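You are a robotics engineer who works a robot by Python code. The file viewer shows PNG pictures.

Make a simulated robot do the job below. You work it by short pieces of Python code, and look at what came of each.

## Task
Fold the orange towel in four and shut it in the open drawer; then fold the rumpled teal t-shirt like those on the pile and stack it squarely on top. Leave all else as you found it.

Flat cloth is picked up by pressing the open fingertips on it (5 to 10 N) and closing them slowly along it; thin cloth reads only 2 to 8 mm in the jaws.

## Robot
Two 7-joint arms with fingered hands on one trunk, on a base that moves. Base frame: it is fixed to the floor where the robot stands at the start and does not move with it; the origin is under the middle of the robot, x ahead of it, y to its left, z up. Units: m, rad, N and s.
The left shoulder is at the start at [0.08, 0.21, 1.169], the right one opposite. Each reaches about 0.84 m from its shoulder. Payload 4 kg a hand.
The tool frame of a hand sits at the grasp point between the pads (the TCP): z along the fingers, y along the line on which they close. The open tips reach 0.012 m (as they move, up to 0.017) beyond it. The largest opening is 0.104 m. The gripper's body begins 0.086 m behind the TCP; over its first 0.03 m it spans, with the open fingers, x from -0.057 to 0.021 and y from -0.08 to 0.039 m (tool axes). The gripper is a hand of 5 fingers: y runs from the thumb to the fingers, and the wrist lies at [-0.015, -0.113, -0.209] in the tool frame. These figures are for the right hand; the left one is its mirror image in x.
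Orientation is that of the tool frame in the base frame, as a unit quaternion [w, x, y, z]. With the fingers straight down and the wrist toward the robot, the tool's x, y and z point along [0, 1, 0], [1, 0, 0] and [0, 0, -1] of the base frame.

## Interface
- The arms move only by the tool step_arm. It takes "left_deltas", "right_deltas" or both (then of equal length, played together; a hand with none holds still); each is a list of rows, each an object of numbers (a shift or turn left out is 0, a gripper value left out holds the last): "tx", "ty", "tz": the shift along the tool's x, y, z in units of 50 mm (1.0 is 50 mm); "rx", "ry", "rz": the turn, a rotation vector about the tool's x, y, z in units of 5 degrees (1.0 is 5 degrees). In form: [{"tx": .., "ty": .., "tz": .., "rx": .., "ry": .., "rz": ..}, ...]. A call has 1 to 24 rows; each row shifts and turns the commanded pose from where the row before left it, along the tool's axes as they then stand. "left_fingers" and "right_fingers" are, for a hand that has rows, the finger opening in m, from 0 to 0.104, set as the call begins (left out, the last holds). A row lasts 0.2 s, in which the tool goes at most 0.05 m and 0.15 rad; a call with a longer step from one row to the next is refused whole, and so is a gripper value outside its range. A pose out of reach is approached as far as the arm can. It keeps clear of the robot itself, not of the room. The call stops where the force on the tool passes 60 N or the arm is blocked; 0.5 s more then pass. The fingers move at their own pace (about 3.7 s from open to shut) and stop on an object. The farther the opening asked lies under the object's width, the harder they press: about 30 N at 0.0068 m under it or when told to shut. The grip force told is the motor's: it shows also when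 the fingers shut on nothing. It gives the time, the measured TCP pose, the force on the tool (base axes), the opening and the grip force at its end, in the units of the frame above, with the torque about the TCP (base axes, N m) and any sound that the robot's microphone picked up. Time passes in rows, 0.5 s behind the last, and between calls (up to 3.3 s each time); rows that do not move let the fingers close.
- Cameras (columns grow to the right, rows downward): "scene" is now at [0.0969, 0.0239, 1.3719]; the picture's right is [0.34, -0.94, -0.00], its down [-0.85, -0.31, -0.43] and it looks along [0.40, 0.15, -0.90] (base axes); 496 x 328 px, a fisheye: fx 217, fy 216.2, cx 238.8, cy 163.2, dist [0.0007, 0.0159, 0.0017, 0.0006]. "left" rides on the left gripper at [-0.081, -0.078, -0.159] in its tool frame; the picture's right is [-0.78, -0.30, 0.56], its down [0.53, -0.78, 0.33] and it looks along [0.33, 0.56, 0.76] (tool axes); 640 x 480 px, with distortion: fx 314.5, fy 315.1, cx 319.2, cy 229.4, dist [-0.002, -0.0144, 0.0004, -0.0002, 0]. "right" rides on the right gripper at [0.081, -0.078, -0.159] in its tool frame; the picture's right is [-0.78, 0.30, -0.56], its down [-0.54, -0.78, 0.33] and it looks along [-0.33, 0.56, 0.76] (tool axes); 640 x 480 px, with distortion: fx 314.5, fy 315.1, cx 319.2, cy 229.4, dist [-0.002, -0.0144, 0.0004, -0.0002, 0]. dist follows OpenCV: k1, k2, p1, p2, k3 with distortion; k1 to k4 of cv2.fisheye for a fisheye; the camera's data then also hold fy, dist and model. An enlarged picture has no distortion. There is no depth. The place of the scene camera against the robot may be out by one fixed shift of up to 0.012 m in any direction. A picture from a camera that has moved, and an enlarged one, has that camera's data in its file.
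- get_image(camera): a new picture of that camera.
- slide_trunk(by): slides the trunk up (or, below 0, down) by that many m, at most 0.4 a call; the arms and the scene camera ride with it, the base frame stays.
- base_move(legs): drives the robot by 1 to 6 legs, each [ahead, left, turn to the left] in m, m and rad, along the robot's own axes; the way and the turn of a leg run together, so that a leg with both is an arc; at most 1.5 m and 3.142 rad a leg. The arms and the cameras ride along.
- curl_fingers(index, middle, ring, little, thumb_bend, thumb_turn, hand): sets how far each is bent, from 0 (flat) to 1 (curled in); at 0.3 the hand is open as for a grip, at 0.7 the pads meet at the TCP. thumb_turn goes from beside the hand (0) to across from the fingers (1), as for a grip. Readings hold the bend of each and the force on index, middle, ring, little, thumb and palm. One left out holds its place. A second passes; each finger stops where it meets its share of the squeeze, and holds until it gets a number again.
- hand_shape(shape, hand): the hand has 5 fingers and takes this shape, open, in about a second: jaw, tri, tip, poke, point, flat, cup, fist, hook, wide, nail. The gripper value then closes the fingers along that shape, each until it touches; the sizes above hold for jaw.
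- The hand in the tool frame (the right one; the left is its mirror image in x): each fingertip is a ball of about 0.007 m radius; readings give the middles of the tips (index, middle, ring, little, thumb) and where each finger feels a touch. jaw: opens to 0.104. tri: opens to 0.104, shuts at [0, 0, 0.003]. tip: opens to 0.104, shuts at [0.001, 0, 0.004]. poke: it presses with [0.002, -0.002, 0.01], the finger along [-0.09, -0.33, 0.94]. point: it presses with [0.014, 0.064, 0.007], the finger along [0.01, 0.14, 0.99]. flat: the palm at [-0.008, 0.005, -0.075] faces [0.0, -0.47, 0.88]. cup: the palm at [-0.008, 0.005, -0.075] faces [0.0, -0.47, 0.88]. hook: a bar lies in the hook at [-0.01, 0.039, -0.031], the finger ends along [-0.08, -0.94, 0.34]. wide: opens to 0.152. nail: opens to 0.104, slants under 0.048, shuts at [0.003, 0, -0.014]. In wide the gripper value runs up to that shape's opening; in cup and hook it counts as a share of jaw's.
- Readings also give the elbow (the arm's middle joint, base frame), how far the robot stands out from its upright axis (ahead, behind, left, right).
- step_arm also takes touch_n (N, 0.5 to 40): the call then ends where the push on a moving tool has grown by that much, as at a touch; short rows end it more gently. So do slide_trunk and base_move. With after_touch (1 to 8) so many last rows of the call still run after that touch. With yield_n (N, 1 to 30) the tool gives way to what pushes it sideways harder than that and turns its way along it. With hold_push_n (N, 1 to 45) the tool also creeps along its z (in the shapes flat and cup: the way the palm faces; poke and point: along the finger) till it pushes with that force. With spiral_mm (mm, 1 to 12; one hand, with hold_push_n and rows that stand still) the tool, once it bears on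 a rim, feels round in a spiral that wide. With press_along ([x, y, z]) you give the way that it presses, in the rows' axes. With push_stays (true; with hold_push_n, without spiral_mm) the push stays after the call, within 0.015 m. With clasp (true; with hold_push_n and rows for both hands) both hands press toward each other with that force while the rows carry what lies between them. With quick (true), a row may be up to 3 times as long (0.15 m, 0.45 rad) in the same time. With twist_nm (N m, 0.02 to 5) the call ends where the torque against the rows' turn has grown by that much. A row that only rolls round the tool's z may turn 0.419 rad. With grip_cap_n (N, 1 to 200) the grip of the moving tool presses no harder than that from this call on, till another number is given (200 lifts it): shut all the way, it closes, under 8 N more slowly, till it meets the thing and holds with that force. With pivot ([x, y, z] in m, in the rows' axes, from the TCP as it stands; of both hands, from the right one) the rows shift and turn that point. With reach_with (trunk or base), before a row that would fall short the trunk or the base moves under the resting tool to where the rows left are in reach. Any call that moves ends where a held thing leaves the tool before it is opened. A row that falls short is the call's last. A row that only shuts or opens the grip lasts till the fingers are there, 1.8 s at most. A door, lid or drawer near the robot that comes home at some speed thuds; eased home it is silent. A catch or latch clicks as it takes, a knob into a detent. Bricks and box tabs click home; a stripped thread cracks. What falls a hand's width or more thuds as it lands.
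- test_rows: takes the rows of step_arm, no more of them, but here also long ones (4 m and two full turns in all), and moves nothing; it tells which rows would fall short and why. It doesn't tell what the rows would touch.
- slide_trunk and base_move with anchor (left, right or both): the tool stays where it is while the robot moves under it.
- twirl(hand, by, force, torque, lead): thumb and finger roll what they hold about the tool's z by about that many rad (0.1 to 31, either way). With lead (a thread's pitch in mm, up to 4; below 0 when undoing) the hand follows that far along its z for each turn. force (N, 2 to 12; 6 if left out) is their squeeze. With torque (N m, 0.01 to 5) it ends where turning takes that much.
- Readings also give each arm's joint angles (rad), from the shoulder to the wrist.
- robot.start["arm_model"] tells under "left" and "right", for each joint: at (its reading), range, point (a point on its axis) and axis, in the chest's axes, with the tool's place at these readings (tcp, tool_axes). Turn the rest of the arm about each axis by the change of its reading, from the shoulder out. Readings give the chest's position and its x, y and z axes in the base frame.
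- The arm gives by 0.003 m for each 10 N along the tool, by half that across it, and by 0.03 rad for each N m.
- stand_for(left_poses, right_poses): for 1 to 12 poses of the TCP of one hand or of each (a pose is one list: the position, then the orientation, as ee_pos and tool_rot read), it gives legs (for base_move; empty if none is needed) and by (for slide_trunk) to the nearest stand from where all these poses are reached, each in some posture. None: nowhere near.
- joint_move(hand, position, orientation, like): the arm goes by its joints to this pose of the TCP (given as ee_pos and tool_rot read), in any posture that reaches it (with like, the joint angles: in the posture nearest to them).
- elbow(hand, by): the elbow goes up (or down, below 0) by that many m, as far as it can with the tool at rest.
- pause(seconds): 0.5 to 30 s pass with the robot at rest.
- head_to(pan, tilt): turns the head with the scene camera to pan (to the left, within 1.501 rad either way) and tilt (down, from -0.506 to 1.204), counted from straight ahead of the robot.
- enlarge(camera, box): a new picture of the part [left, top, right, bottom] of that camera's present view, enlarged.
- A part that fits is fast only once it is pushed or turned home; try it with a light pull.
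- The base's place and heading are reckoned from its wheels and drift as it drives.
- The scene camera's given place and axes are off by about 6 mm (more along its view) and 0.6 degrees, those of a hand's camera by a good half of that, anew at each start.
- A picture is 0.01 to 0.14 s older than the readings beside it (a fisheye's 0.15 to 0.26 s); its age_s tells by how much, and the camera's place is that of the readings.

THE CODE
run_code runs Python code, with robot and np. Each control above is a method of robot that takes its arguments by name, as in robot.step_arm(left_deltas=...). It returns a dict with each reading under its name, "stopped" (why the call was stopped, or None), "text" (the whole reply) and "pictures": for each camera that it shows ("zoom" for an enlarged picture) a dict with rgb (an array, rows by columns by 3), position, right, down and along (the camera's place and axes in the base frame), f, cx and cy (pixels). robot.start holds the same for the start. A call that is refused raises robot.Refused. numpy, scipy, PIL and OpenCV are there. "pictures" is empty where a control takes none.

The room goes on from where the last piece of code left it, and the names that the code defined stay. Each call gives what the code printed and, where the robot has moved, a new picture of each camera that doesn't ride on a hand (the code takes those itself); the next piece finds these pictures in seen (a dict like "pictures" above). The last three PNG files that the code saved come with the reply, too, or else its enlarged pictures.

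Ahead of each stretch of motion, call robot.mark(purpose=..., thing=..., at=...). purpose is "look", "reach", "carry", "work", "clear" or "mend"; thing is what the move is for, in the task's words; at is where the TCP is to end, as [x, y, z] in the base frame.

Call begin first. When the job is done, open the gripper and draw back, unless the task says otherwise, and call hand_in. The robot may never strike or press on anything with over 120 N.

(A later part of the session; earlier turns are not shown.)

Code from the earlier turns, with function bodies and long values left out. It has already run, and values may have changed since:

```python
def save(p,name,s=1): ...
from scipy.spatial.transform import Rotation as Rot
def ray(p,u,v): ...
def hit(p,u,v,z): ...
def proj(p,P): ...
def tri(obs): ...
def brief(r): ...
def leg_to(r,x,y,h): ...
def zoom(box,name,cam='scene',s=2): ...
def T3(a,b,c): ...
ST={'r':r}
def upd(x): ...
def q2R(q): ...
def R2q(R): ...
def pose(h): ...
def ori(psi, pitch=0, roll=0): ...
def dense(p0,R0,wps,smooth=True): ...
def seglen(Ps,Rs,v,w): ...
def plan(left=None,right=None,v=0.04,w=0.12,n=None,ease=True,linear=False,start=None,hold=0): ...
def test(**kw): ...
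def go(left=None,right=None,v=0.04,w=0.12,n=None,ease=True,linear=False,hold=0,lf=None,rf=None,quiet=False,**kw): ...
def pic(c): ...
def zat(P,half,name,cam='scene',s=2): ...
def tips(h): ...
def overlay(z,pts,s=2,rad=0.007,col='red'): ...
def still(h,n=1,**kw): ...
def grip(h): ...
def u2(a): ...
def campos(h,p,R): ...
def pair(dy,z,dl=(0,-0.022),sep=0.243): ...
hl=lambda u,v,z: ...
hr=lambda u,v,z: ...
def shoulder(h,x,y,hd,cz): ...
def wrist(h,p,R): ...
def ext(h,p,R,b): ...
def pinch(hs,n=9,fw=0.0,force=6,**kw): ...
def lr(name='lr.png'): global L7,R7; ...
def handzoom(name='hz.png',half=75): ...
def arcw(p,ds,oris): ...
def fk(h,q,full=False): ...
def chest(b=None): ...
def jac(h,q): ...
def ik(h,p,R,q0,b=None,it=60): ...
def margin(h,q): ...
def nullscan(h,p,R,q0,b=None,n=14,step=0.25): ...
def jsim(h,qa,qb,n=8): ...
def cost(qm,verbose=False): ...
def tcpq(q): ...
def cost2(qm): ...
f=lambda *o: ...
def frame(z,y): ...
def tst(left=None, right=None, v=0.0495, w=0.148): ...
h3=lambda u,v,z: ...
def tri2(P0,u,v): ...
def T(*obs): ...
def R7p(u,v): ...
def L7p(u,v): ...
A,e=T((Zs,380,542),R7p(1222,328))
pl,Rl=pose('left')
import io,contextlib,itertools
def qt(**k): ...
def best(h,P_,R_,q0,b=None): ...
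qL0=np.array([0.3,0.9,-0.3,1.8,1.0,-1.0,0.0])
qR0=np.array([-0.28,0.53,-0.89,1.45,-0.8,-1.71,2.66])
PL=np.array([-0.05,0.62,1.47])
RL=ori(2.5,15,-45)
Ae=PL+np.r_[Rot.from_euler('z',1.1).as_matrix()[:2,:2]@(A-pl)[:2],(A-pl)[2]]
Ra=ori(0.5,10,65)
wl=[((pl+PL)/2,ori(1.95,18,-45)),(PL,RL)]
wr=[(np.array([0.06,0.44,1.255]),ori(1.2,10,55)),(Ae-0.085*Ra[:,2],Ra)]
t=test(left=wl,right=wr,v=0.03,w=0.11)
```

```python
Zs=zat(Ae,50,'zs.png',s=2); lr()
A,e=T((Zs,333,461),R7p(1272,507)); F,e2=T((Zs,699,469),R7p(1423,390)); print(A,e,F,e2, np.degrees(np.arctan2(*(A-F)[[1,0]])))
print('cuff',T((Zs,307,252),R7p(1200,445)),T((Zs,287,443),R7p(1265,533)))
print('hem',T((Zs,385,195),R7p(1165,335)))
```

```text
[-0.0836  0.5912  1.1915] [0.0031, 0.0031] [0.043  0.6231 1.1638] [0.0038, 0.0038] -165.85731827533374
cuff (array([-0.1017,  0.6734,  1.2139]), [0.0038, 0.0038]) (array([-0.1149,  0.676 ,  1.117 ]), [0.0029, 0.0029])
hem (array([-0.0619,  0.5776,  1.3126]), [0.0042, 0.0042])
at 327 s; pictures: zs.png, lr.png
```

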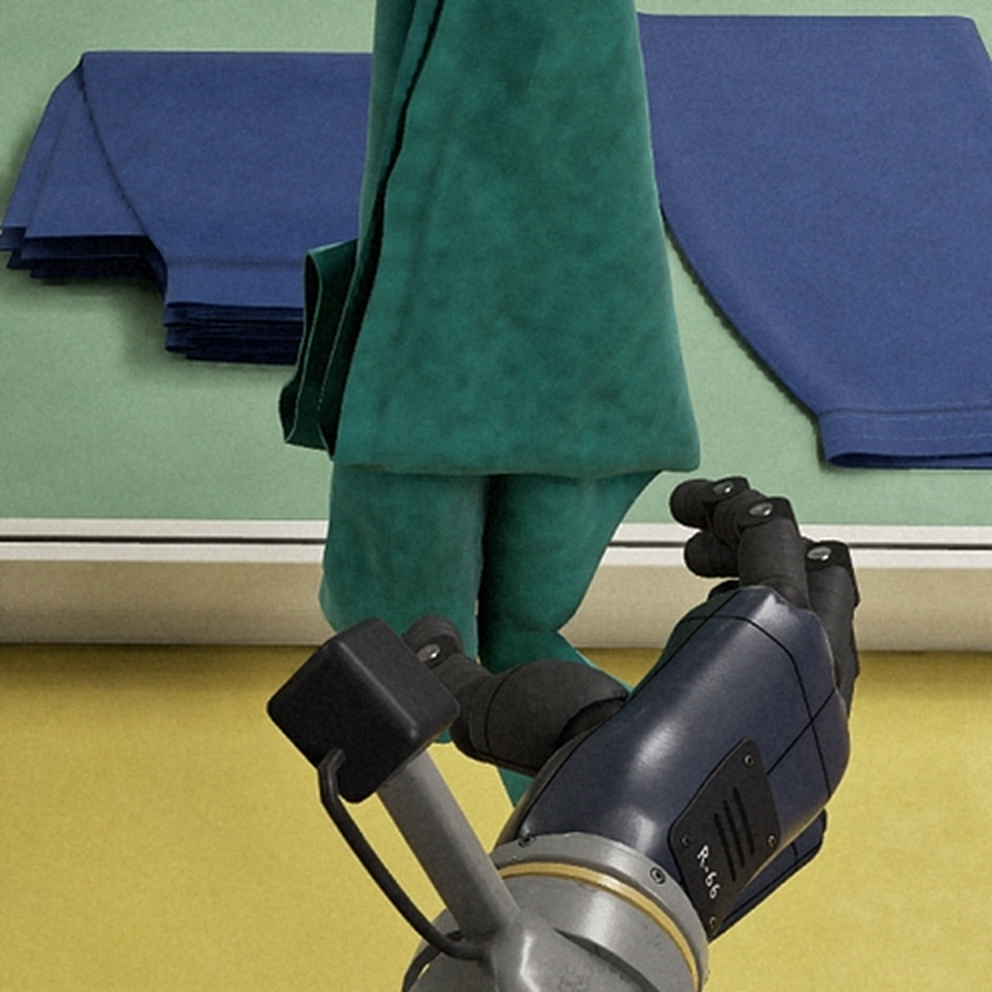

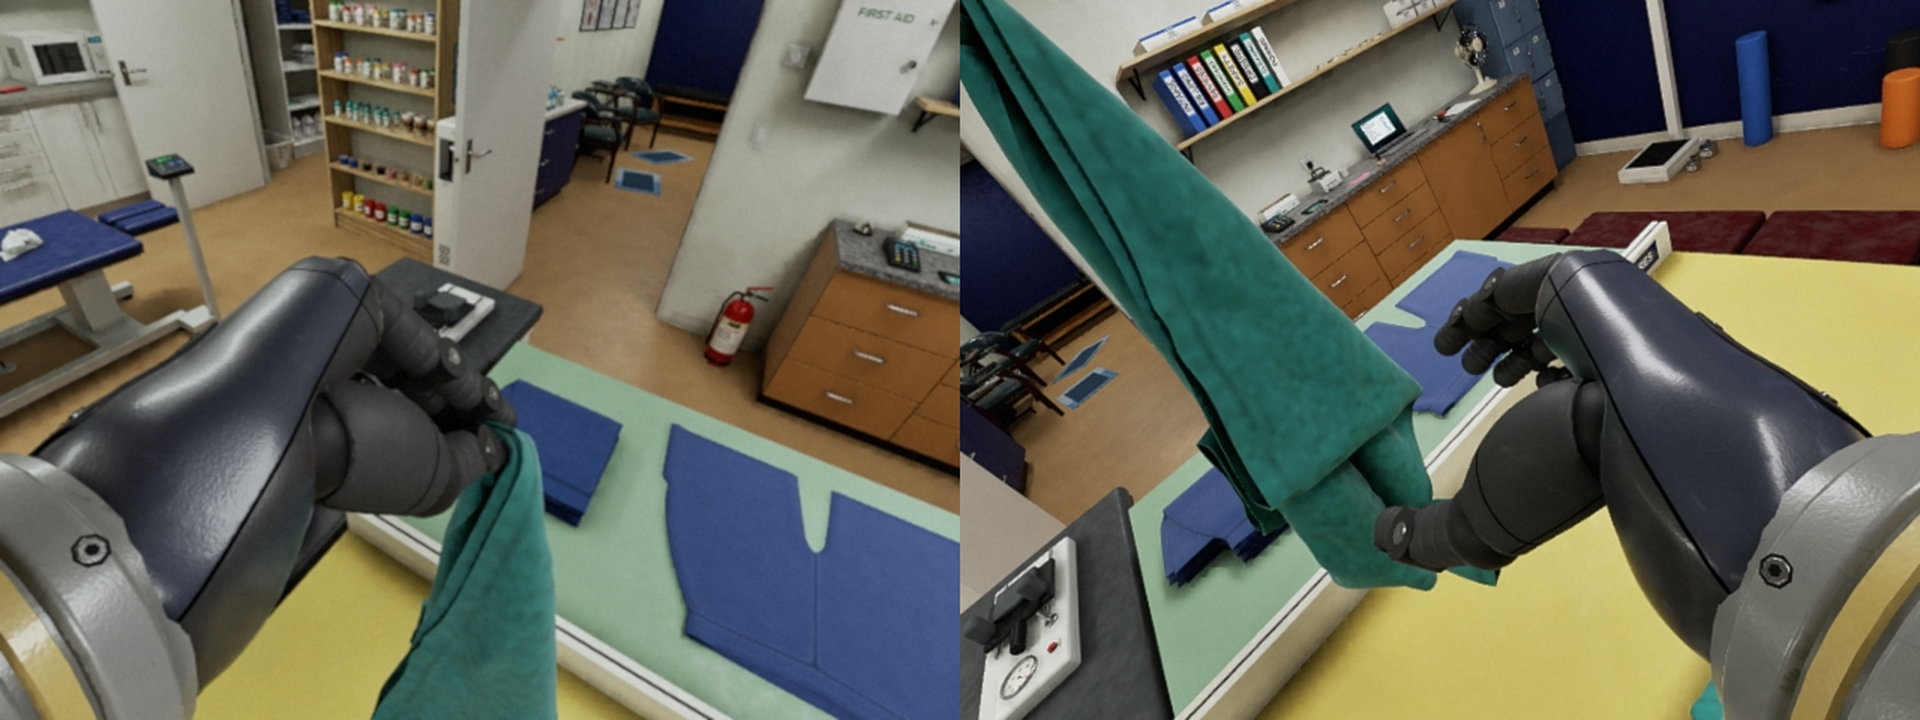

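```python
upd(robot.pause(seconds=2))
Zs=zat(Ae,50,'zs.png',s=2); lr()
```

```text
at 329 s; pictures: scene, zs.png, lr.png
```

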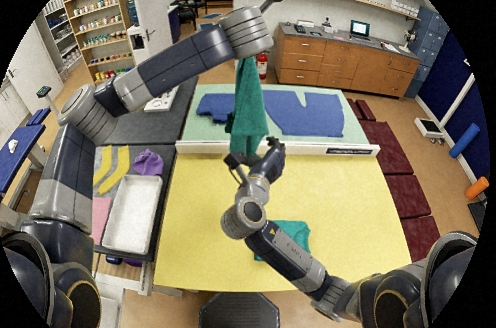

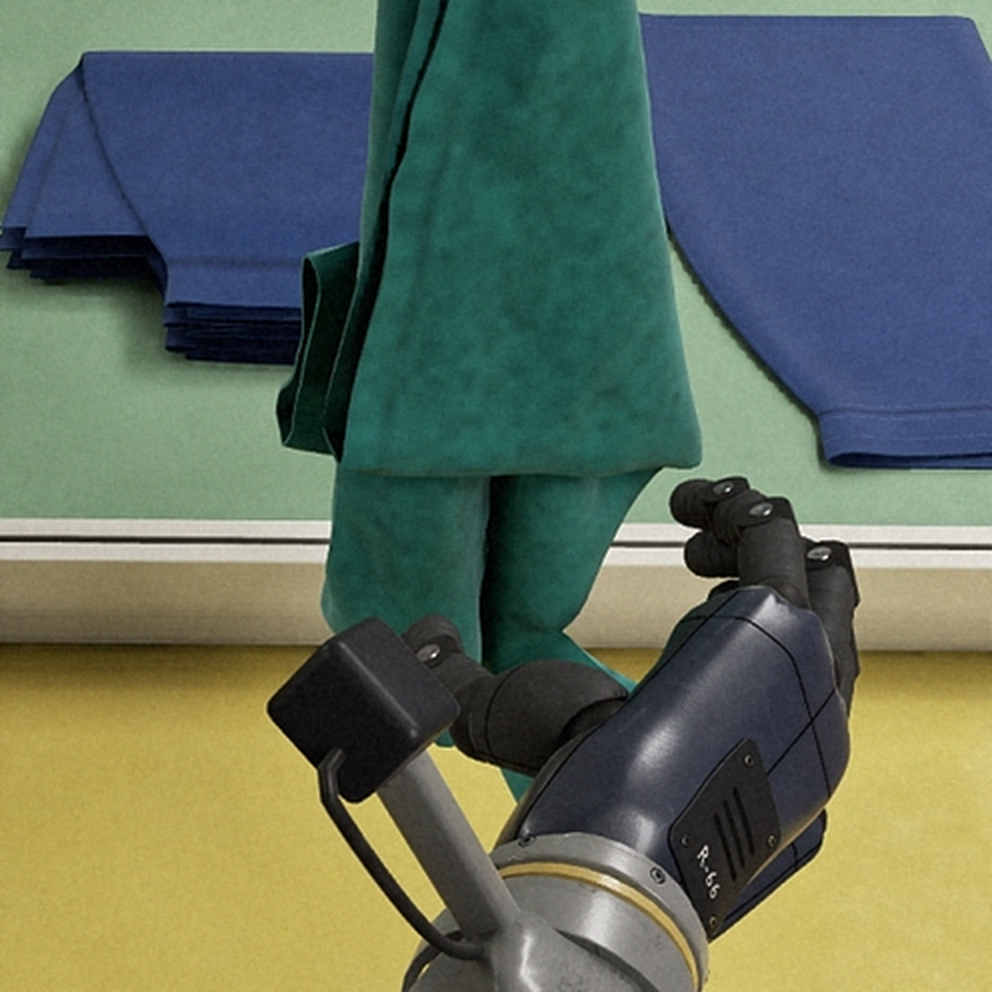

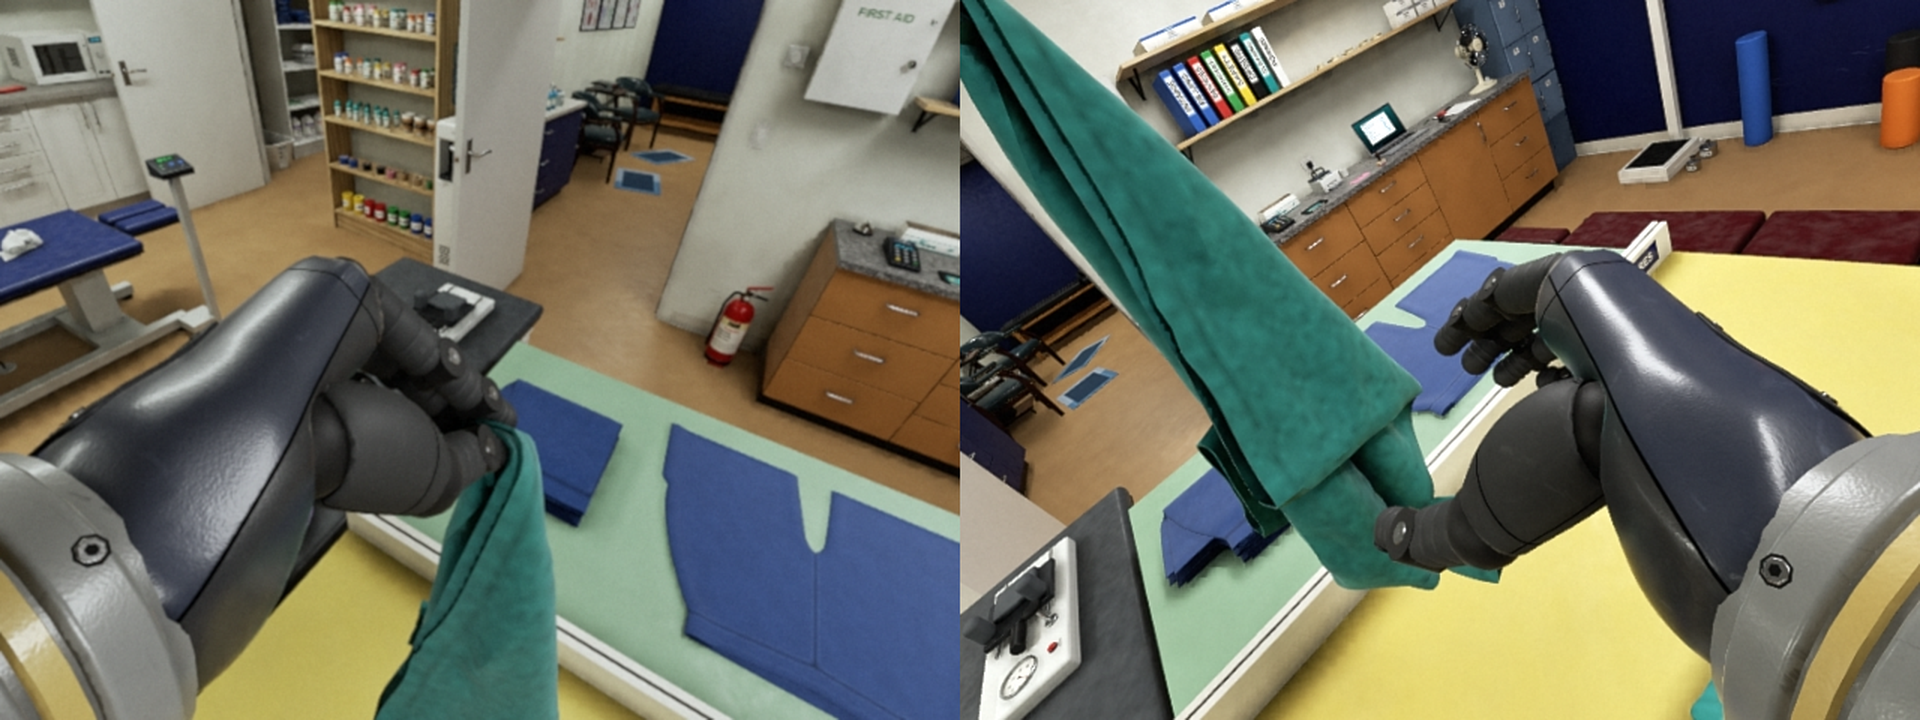

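```python
pl,Rl=pose('left')
PL=np.array([0.18,0.585,1.47]); RL=ori(1.25,20,-45)
Ae=PL+np.array([-0.055,-0.043,-0.26])
Ra=ori(-0.3,5,65); Pp=Ae-0.09*Ra[:,2]
wl=[(np.array([0.05,0.615,1.47]),ori(1.9,18,-45)),(PL,RL)]
wr=[(np.array([0.04,0.45,1.245]),ori(0.15,8,65)),(Pp,Ra)]
print(Pp,qt(left=wl+[wl[-1]],right=wr+[(Ae+0.025*Ra[:,2],Ra)]))
print(best('right',Ae,Ra,np.array(ST['r']['right_joint angles'])),ik('right',Ae,Ra,np.array(ST['r']['right_joint angles']))[0].round(2),ik('left',PL,RL,np.array(ST['r']['left_joint angles']))[0].round(2))
t=test(left=wl,right=wr,v=0.03,w=0.11)
if 'every row is in reach' in t['text']:
    robot.mark(purpose='mend',thing='teal t-shirt',at=PL.tolist())
    x=go(left=wl,right=wr,v=0.03,w=0.11); print(np.round(x['left_joint angles'],2),np.round(x['right_joint angles'],2))
```

```text
[0.09772813 0.46505506 1.24789091] (True, 'every row is in reach\n')
(np.float64(0.44), array([-1.03,  0.54,  0.69,  1.36, -1.61, -1.52,  2.56]), array([0.07, 0.12, 1.19])) [-0.15  0.53 -0.63  1.36 -1.03 -1.94  2.67] [-0.01  1.64 -1.27  1.01  1.53 -0.62  0.72]
13 rows: every row is in reach
left fingertips at the last pose, as now bent (base frame): [[0.189, 0.585, 1.474], [0.177, 0.59, 1.462], [0.164, 0.597, 1.452], [0.146, 0.604, 1.451], [0.181, 0.58, 1.467]]
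right fingertips at the last pose, as now bent (base frame): [[0.139, 0.458, 1.255], [0.138, 0.451, 1.24], [0.137, 0.44, 1.227], [0.134, 0.422, 1.219], [0.058, 0.48, 1.243]]
{'t': 332.4, 'stopped': None, 'left_ee_pos': [0.1802, 0.5854, 1.4705], 'left_ft_force': [0.5, -3.4, -0.3], 'left_opening': 0.0, 'right_ee_pos': [0.0979, 0.4646, 1.2473], 'right_ft_force': [-0.2, -2.9, -1.9], 'right_opening': 0.0681, 'robot x, y, heading': [-0.0, -0.025, 1.669]}
  > left joints allow a turn about the tool's z of: [1.047, -1.222]
  > right joints allow a turn about the tool's z of: [0.873, -2.094]
left err [0.0002 0.0004 0.0005] roterr 0.2 rows 13
right err [ 0.0002 -0.0005 -0.0006] roterr 0.2 rows 13
[-0.04  1.56 -1.12  1.02  1.38 -0.7   0.71] [-0.63  0.4  -0.18  1.59 -1.36 -2.01  2.48]
at 333 s; pictures: scene
```

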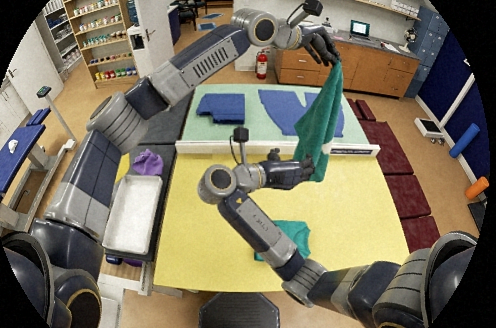

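```python
Zs=zat(Ae+[0.03,0,0],50,'zs.png',s=2)
lr()
```

```text
at 335 s; pictures: zs.png, lr.png
```

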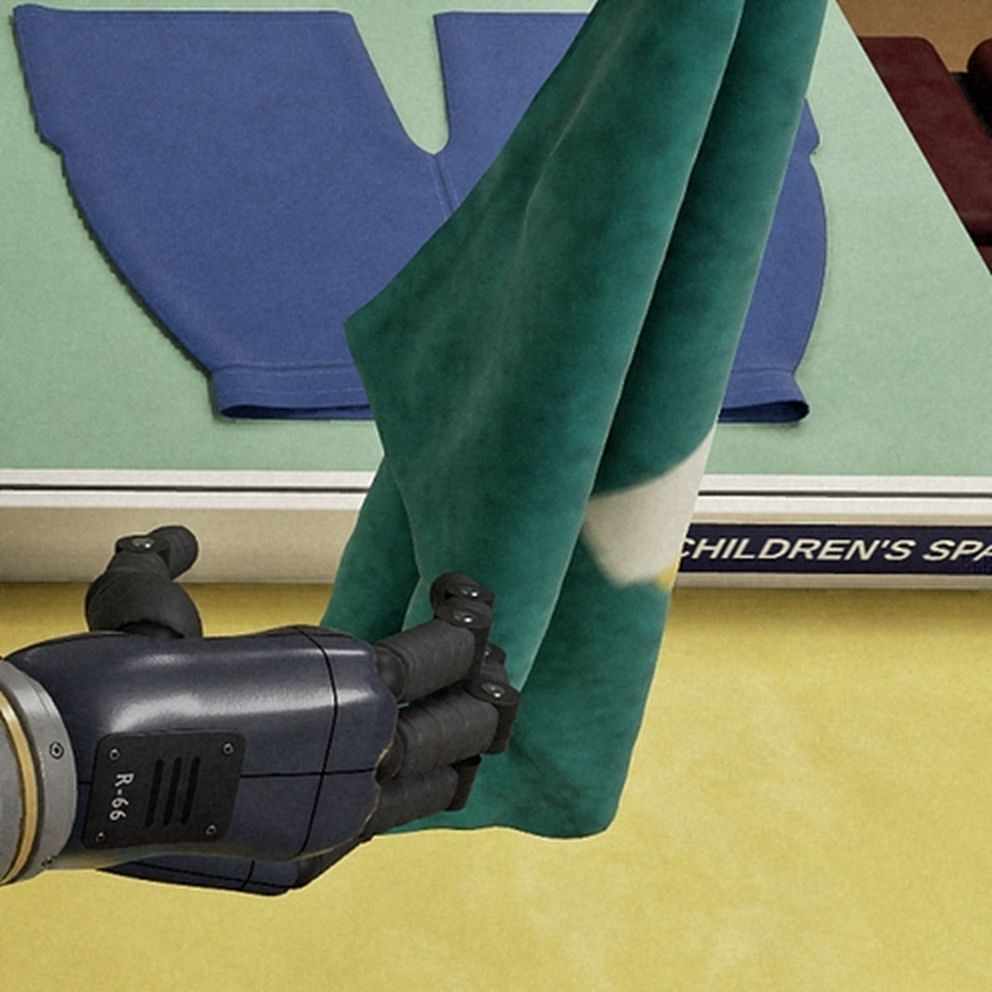

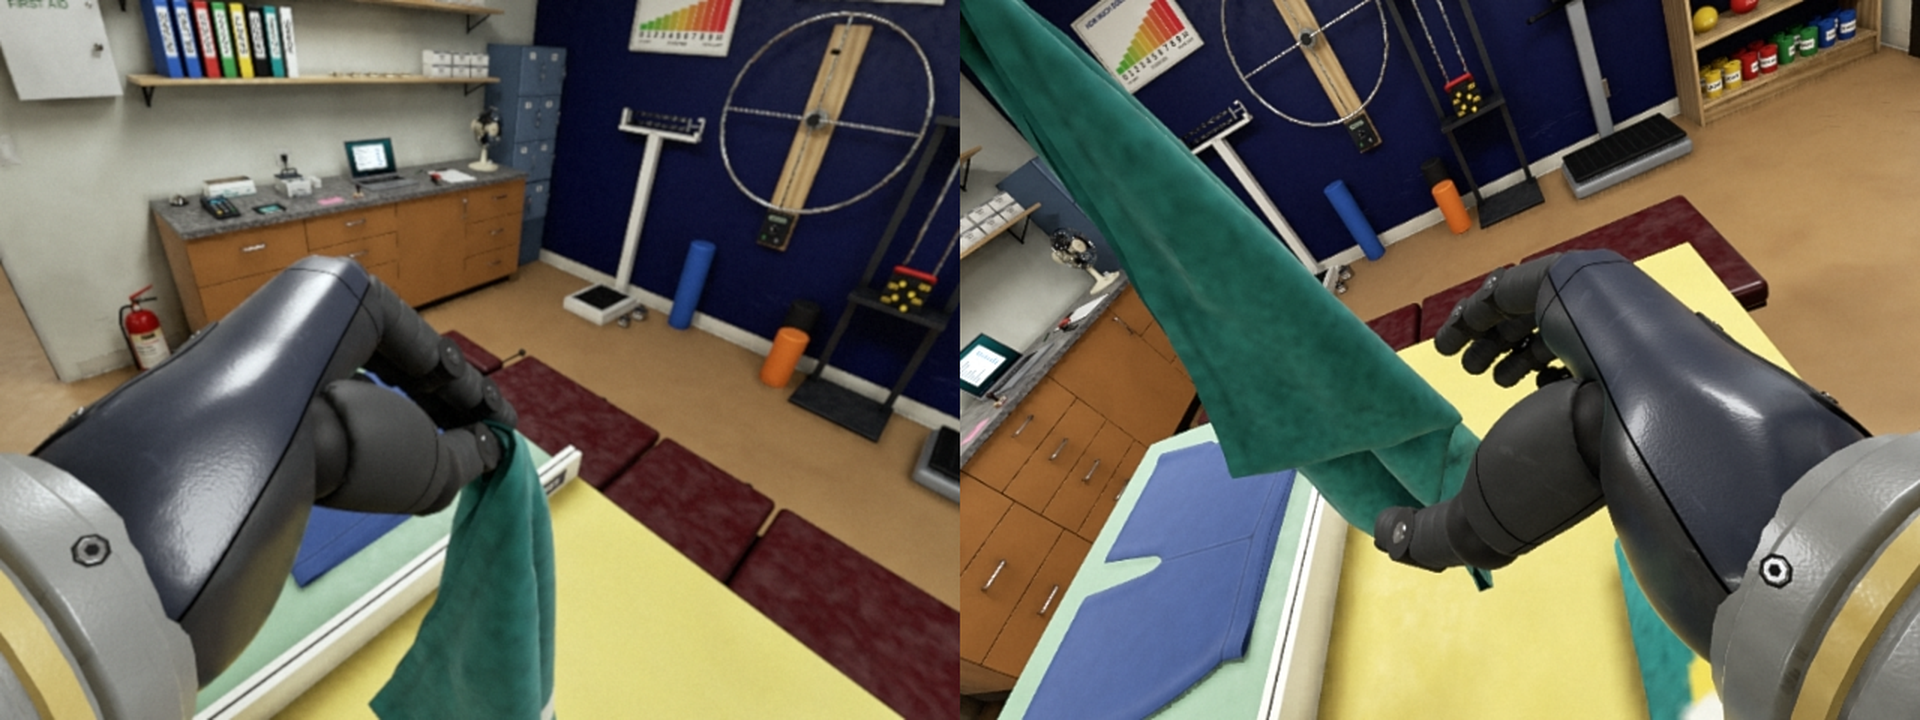

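```python
print('A',T((Zs,344,323),R7p(1232,477)),T((Zs,344,323),L7p(370,704)),T(R7p(1232,477),L7p(370,704)))
print('F',T((Zs,520,690),R7p(1460,420)))
print('seam',T((Zs,383,455),R7p(1300,468)),T((Zs,420,570),R7p(1370,450)))
print('hem',T((Zs,450,220),R7p(1190,378)),T(L7p(422,642),R7p(1190,378)))
```

```text
A (array([0.1227, 0.6165, 1.2247]), [0.0054, 0.0054]) (array([0.1238, 0.6199, 1.2282]), [0.0025, 0.0025]) (array([0.1289, 0.6233, 1.2145]), [0.0017, 0.0017])
F (array([0.1864, 0.5027, 1.1591]), [0.0065, 0.0065])
seam (array([0.1399, 0.5867, 1.1962]), [0.0004, 0.0004]) (array([0.1538, 0.547 , 1.1802]), [0.0014, 0.0014])
hem (array([0.1453, 0.6046, 1.2833]), [0.0051, 0.0051]) (array([0.1628, 0.6162, 1.2719]), [0.0029, 0.0029])
at 335 s; pictures: none, as the robot has not moved
```

```python
pl,Rl=pose('left'); A=np.array([0.126,0.620,1.222]); dA=A-pl
qL=np.array(ST['r']['left_joint angles']); qR=np.array(ST['r']['right_joint angles'])
for (x_,y_),psi,ro in itertools.product([(-0.06,0.42),(-0.02,0.40),(-0.06,0.36)],[0.0,-0.3],[-45,-35]):
    PL=np.array([x_,y_,1.46]); RL=ori(psi,20,ro)
    Ae=PL+np.r_[Rot.from_euler('z',psi-1.25).as_matrix()[:2,:2]@dA[:2],dA[2]]
    Ra=ori(1.85,0,55)
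    mid=((pl+PL)/2+[-0.03,0.04,0],ori((1.25+psi)/2,20,(ro-45)/2))
    ok,s=qt(left=[mid,(PL,RL),(PL,RL)],right=[(np.array([0.15,0.42,1.25]),ori(0.8,5,60)),(Ae-0.09*Ra[:,2],Ra),(Ae+0.02*Ra[:,2],Ra)])
    q=ik('left',*mid,qL)[0]; q,e,el=ik('left',PL,RL,q)
    print(x_,y_,psi,ro,ok,q.round(2),round(margin('left',q).min(),2),ext('left',PL,RL,(0,-0.025,1.669,1.46)),best('left',PL,RL,q)[0], '' if ok else s)
```

```text
-0.06 0.42 0.0 -45 True [ 0.14  1.49 -0.77  0.69  2.24 -2.03 -0.5 ] -0.02 0.551 0.09 
-0.06 0.42 0.0 -35 True [ 0.22  1.49 -0.79  0.85  2.2  -1.93 -0.54] 0.08 0.53 0.21 
-0.06 0.42 -0.3 -45 False [-0.11  1.64 -0.79  0.23  2.15 -2.36 -0.79] -0.35 0.591 -0.29 left hand would fall short: row 2, 3 (row 2: joint 6 at its end (1 is at the shoulder); short by 0.085 m and 0.436 rad; no clear posture reaches the l
-0.06 0.42 -0.3 -35 False [ 0.01  1.6  -0.79  0.49  2.17 -2.22 -0.78] -0.21 0.572 -0.1 left hand would fall short: row 2, 3 (row 2: joint 5, 6 at its end (1 is at the shoulder); short by 0.03 m and 0.14 rad; no clear posture reaches the 
-0.02 0.4 0.0 -45 True [ 0.12  1.45 -0.78  0.83  2.25 -1.92 -0.42] 0.09 0.533 0.19 
-0.02 0.4 0.0 -35 True [ 0.19  1.46 -0.8   0.98  2.2  -1.82 -0.46] 0.19 0.511 0.31 
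-0.02 0.4 -0.3 -45 False [-0.11  1.57 -0.78  0.44  2.21 -2.23 -0.65] -0.23 0.577 -0.13 left hand would fall short: row 2, 3 (row 2: joint 5, 6 at its end (1 is at the shoulder); short by 0.043 m and 0.227 rad; no clear posture reaches th
-0.02 0.4 -0.3 -35 True [-0.01  1.56 -0.79  0.64  2.2  -2.11 -0.68] -0.1 0.557 0.04 
-0.06 0.36 0.0 -45 True [ 0.28  1.36 -0.78  1.09  2.32 -1.9  -0.31] 0.1 0.492 0.22 
-0.06 0.36 0.0 -35 True [ 0.35  1.39 -0.79  1.21  2.26 -1.82 -0.36] 0.18 0.471 0.32 
-0.06 0.36 -0.3 -45 True [ 0.09  1.44 -0.76  0.83  2.34 -2.17 -0.45] -0.16 0.532 -0.02 
-0.06 0.36 -0.3 -35 True [ 0.16  1.45 -0.78  0.96  2.3  -2.07 -0.53] -0.06 0.514 0.09
at 335 s; pictures: scene
```

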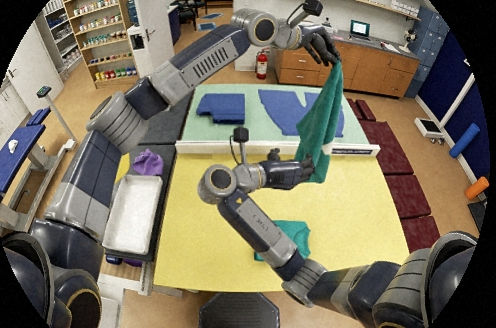

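```python
PL=np.array([0.0,0.40,1.46]); RL=ori(-0.1,22,-35)
Ae=PL+np.r_[Rot.from_euler('z',-0.1-1.25).as_matrix()[:2,:2]@dA[:2],dA[2]]; print(Ae)
Ra=ori(1.9,0,55); Pp=Ae-0.10*Ra[:,2]
wl=[(np.array([0.07,0.60,1.47]),ori(1.0,20,-43)),(np.array([-0.01,0.53,1.465]),ori(0.5,21,-40)),(PL,RL)]
wr=[(np.array([0.13,0.44,1.25]),ori(0.25,5,62)),(np.array([0.19,0.46,1.26]),ori(1.05,3,58)),(Pp,Ra)]
t=test(left=wl,right=wr,v=0.035,w=0.125)
print(qt(left=wl+[wl[-1]],right=wr+[(Ae+0.025*Ra[:,2],Ra)]))
if 'every row is in reach' in t['text']:
    robot.mark(purpose='reach',thing='teal t-shirt',at=Ae.tolist())
    x=go(left=wl,right=wr,v=0.035,w=0.125); print(np.round(x['left_joint angles'],2),np.round(x['right_joint angles'],2))
    upd(robot.pause(seconds=1.0))
```

```text
[0.02188987 0.46046184 1.2115    ]
20 rows: every row is in reach
left fingertips at the last pose, as now bent (base frame): [[0.002, 0.39, 1.461], [0.007, 0.404, 1.452], [0.008, 0.421, 1.444], [0.01, 0.44, 1.447], [-0.003, 0.399, 1.456]]
right fingertips at the last pose, as now bent (base frame): [[0.079, 0.524, 1.272], [0.089, 0.527, 1.258], [0.1, 0.532, 1.247], [0.118, 0.539, 1.242], [0.111, 0.445, 1.268]]
(True, 'every row is in reach\n')
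{'t': 339.8, 'stopped': None, 'left_ee_pos': [-0.0007, 0.3993, 1.4597], 'left_ft_force': [-0.3, -2.2, 2.3], 'left_opening': 0.0, 'right_ee_pos': [0.0998, 0.4863, 1.2693], 'right_ft_force': [0.4, -1.0, -0.9], 'right_opening': 0.0681, 'robot x, y, heading': [-0.0, -0.025, 1.669]}
  > left joints allow a turn about the tool's z of: [0.349, -1.92]
  > right joints allow a turn about the tool's z of: [2.618, -1.745]
left err [-0.0007 -0.0007 -0.0003] roterr 0.4 rows 20
right err [ 0.0004 -0.0006  0.0004] roterr 0.4 rows 20
[ 0.08  1.46 -0.74  0.88  2.16 -1.89 -0.52] [-0.01  0.61  0.54  1.62  0.87 -1.92  0.07]
at 341 s; pictures: scene
```

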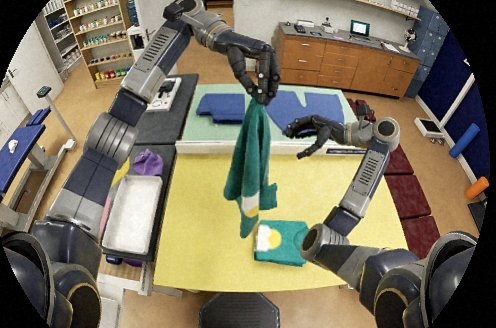

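```python
Zs=zat(Ae+[0.0,0,0],50,'zs.png',s=2)
lr()
```

```text
at 344 s; pictures: zs.png, lr.png
```

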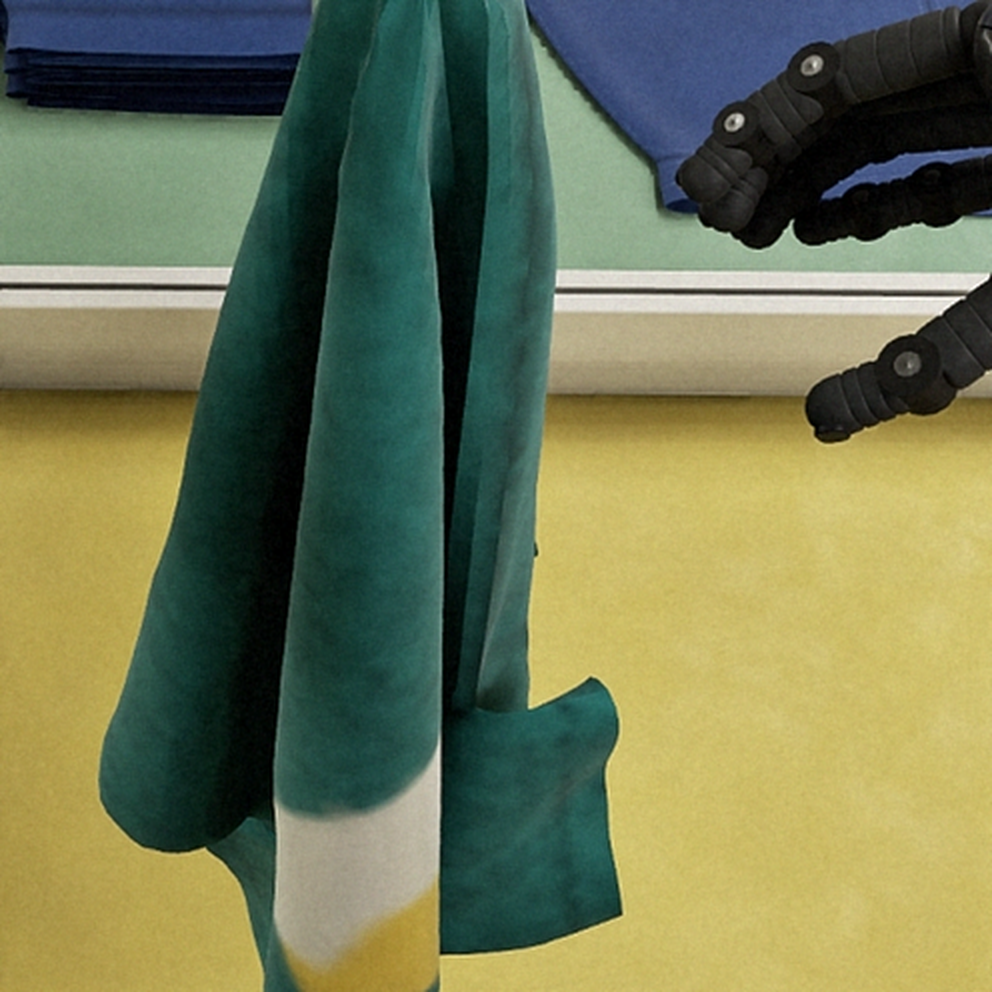

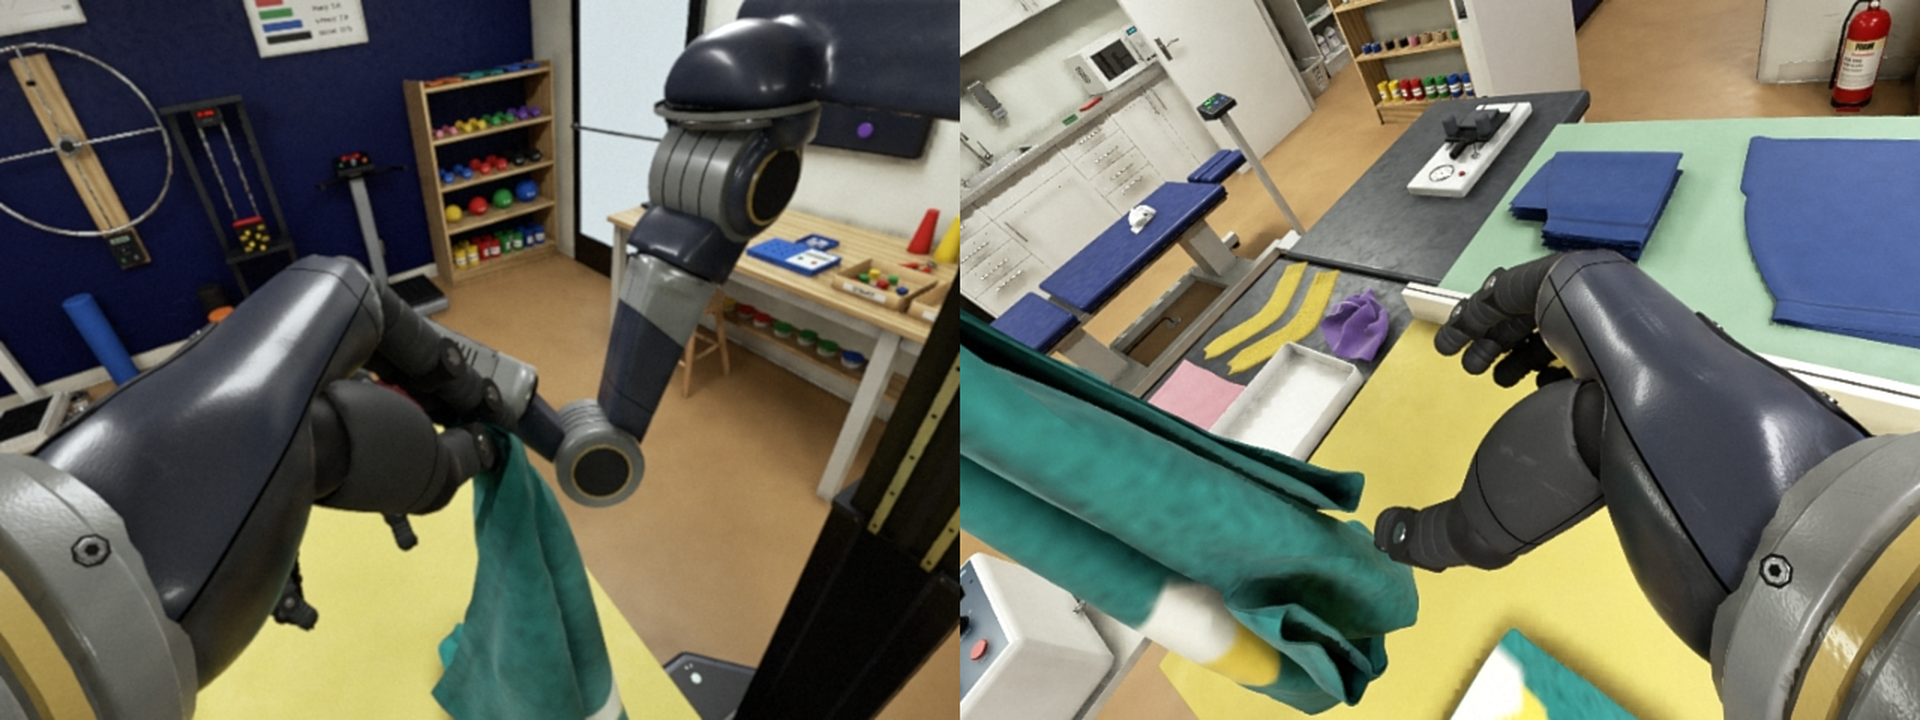

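```python
ZR=zoom([120,240,360,420],'zr.png','right',2)
Zs=zat(np.array([0.02,0.44,1.2]),22,'zs.png',s=2)
```

```text
at 344 s; pictures: zr.png, zs.png
```

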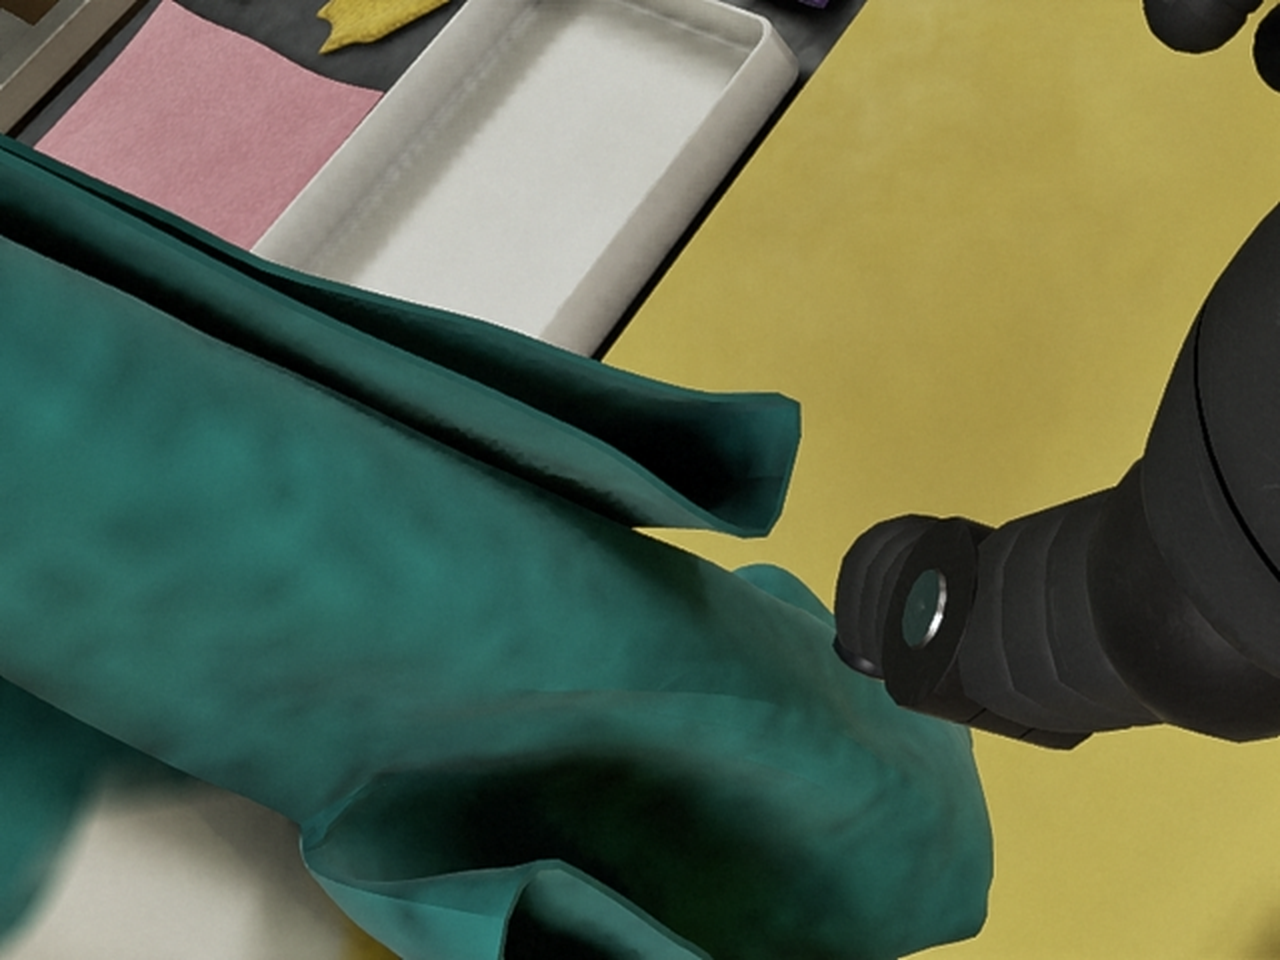

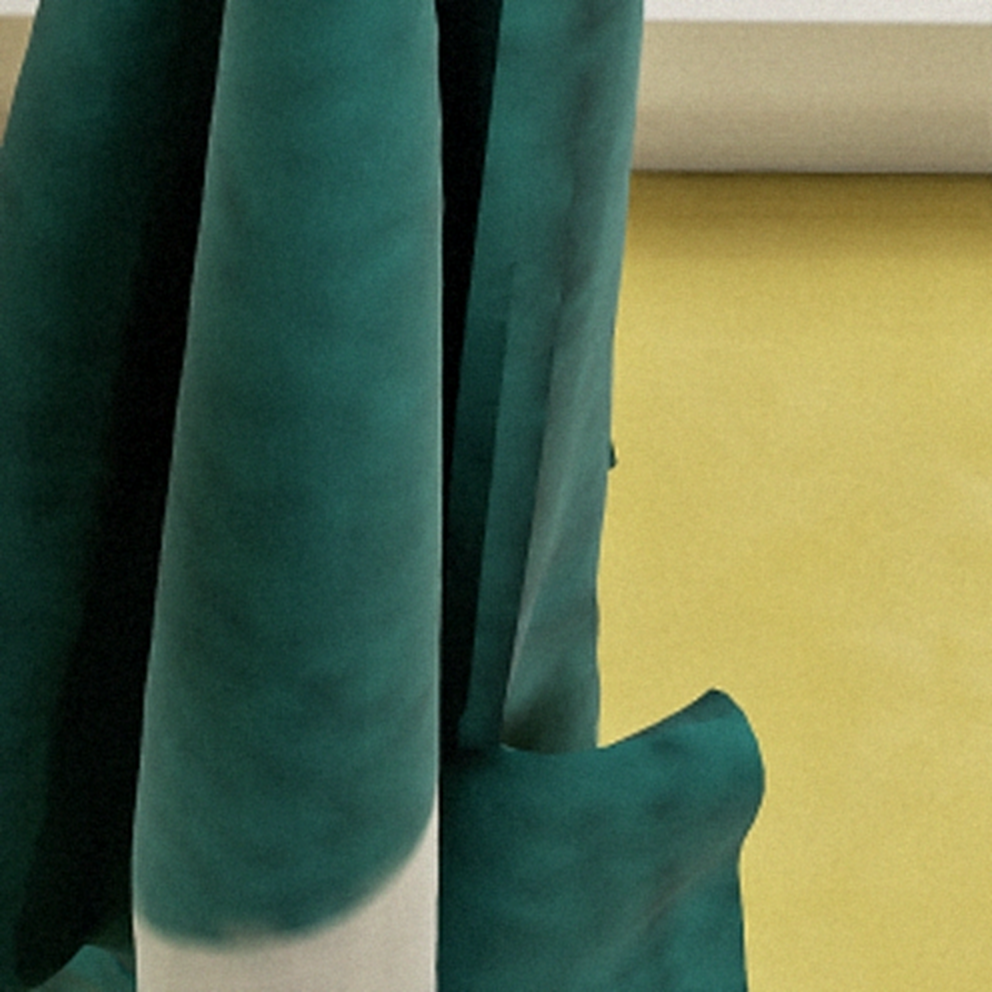

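```python
print('A near',T((Zs,616,466),(ZR,768,534)),' A far',T((Zs,616,466),(ZR,799,405)))
print('cuff',T((Zs,716,690),(ZR,555,862)))
C=np.array(ZR['position']); print(C)
for nm,uv in [('Anear',(765,535)),('Afar',(799,405)),('seam',(635,527)),('ridge',(635,530)),('ridge2',(735,572)),('hem near',(500,410)),('hem far',(500,327)),('hem up',(260,260))]:
    print(nm,[hit(ZR,uv[0]/2,uv[1]/2,z).round(3).tolist() for z in (1.18,1.2,1.22,1.25,1.3)])
```

```text
A near (array([0.0402, 0.4477, 1.199 ]), [0.0022, 0.0022])  A far (array([0.036 , 0.4596, 1.1962]), [0.0072, 0.0072])
cuff (array([0.0542, 0.3982, 1.2127]), [0.002, 0.002])
[0.2048 0.44   1.4261]
Anear [[0.028, 0.446, 1.18], [0.043, 0.446, 1.2], [0.057, 0.445, 1.22], [0.078, 0.445, 1.25], [0.114, 0.443, 1.3]]
Afar [[0.017, 0.467, 1.18], [0.032, 0.465, 1.2], [0.048, 0.463, 1.22], [0.071, 0.459, 1.25], [0.109, 0.454, 1.3]]
seam [[0.005, 0.435, 1.18], [0.021, 0.435, 1.2], [0.037, 0.435, 1.22], [0.062, 0.436, 1.25], [0.102, 0.437, 1.3]]
ridge [[0.005, 0.434, 1.18], [0.021, 0.435, 1.2], [0.038, 0.435, 1.22], [0.062, 0.436, 1.25], [0.103, 0.437, 1.3]]
ridge2 [[0.028, 0.439, 1.18], [0.042, 0.439, 1.2], [0.057, 0.439, 1.22], [0.078, 0.439, 1.25], [0.114, 0.439, 1.3]]
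hem near [[-0.039, 0.436, 1.18], [-0.019, 0.436, 1.2], [0.001, 0.436, 1.22], [0.03, 0.437, 1.25], [0.08, 0.438, 1.3]]
hem far [[-0.054, 0.447, 1.18], [-0.033, 0.447, 1.2], [-0.012, 0.446, 1.22], [0.02, 0.445, 1.25], [0.072, 0.444, 1.3]]
hem up [[-0.126, 0.429, 1.18], [-0.099, 0.43, 1.2], [-0.072, 0.431, 1.22], [-0.032, 0.432, 1.25], [0.036, 0.434, 1.3]]
at 344 s; pictures: none, as the robot has not moved
```

```python
Ra=ori(1.75,0,55); off=Ra@np.array([0,-0.0325,0.003])
wr=[(np.array(t_)-off,Ra) for t_ in [(0.065,0.438,1.23),(0.038,0.437,1.213),(0.019,0.445,1.208)]]
if tst(right=wr):
    go(right=wr,v=0.015,rf=0.05); print(tips('right').round(3))
    ZR=zoom([160,200,400,380],'zr.png','right',2)
    Zs=zat(np.array([0.02,0.44,1.2]),25,'zs.png',s=2)
```

```text
every row is in reach
{'t': 346.2, 'stopped': None, 'left_ee_pos': [-0.0007, 0.3996, 1.4598], 'left_ft_force': [-0.3, -2.3, 2.6], 'left_opening': 0.0, 'right_ee_pos': [0.0151, 0.478, 1.2097], 'right_ft_force': [0.5, -1.5, 0.0], 'right_opening': 0.0499, 'robot x, y, heading': [-0.0, -0.025, 1.669]}
  > right joints allow a turn about the tool's z of: [1.047, -2.967]
right err [-0.0005  0.0006 -0.    ] roterr 0.4 rows 9
[[0.003 0.509 1.212]
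 [0.013 0.51  1.198]
 [0.025 0.512 1.187]
 [0.042 0.518 1.182]
 [0.019 0.447 1.209]]
at 347 s; pictures: scene, zr.png, zs.png
```

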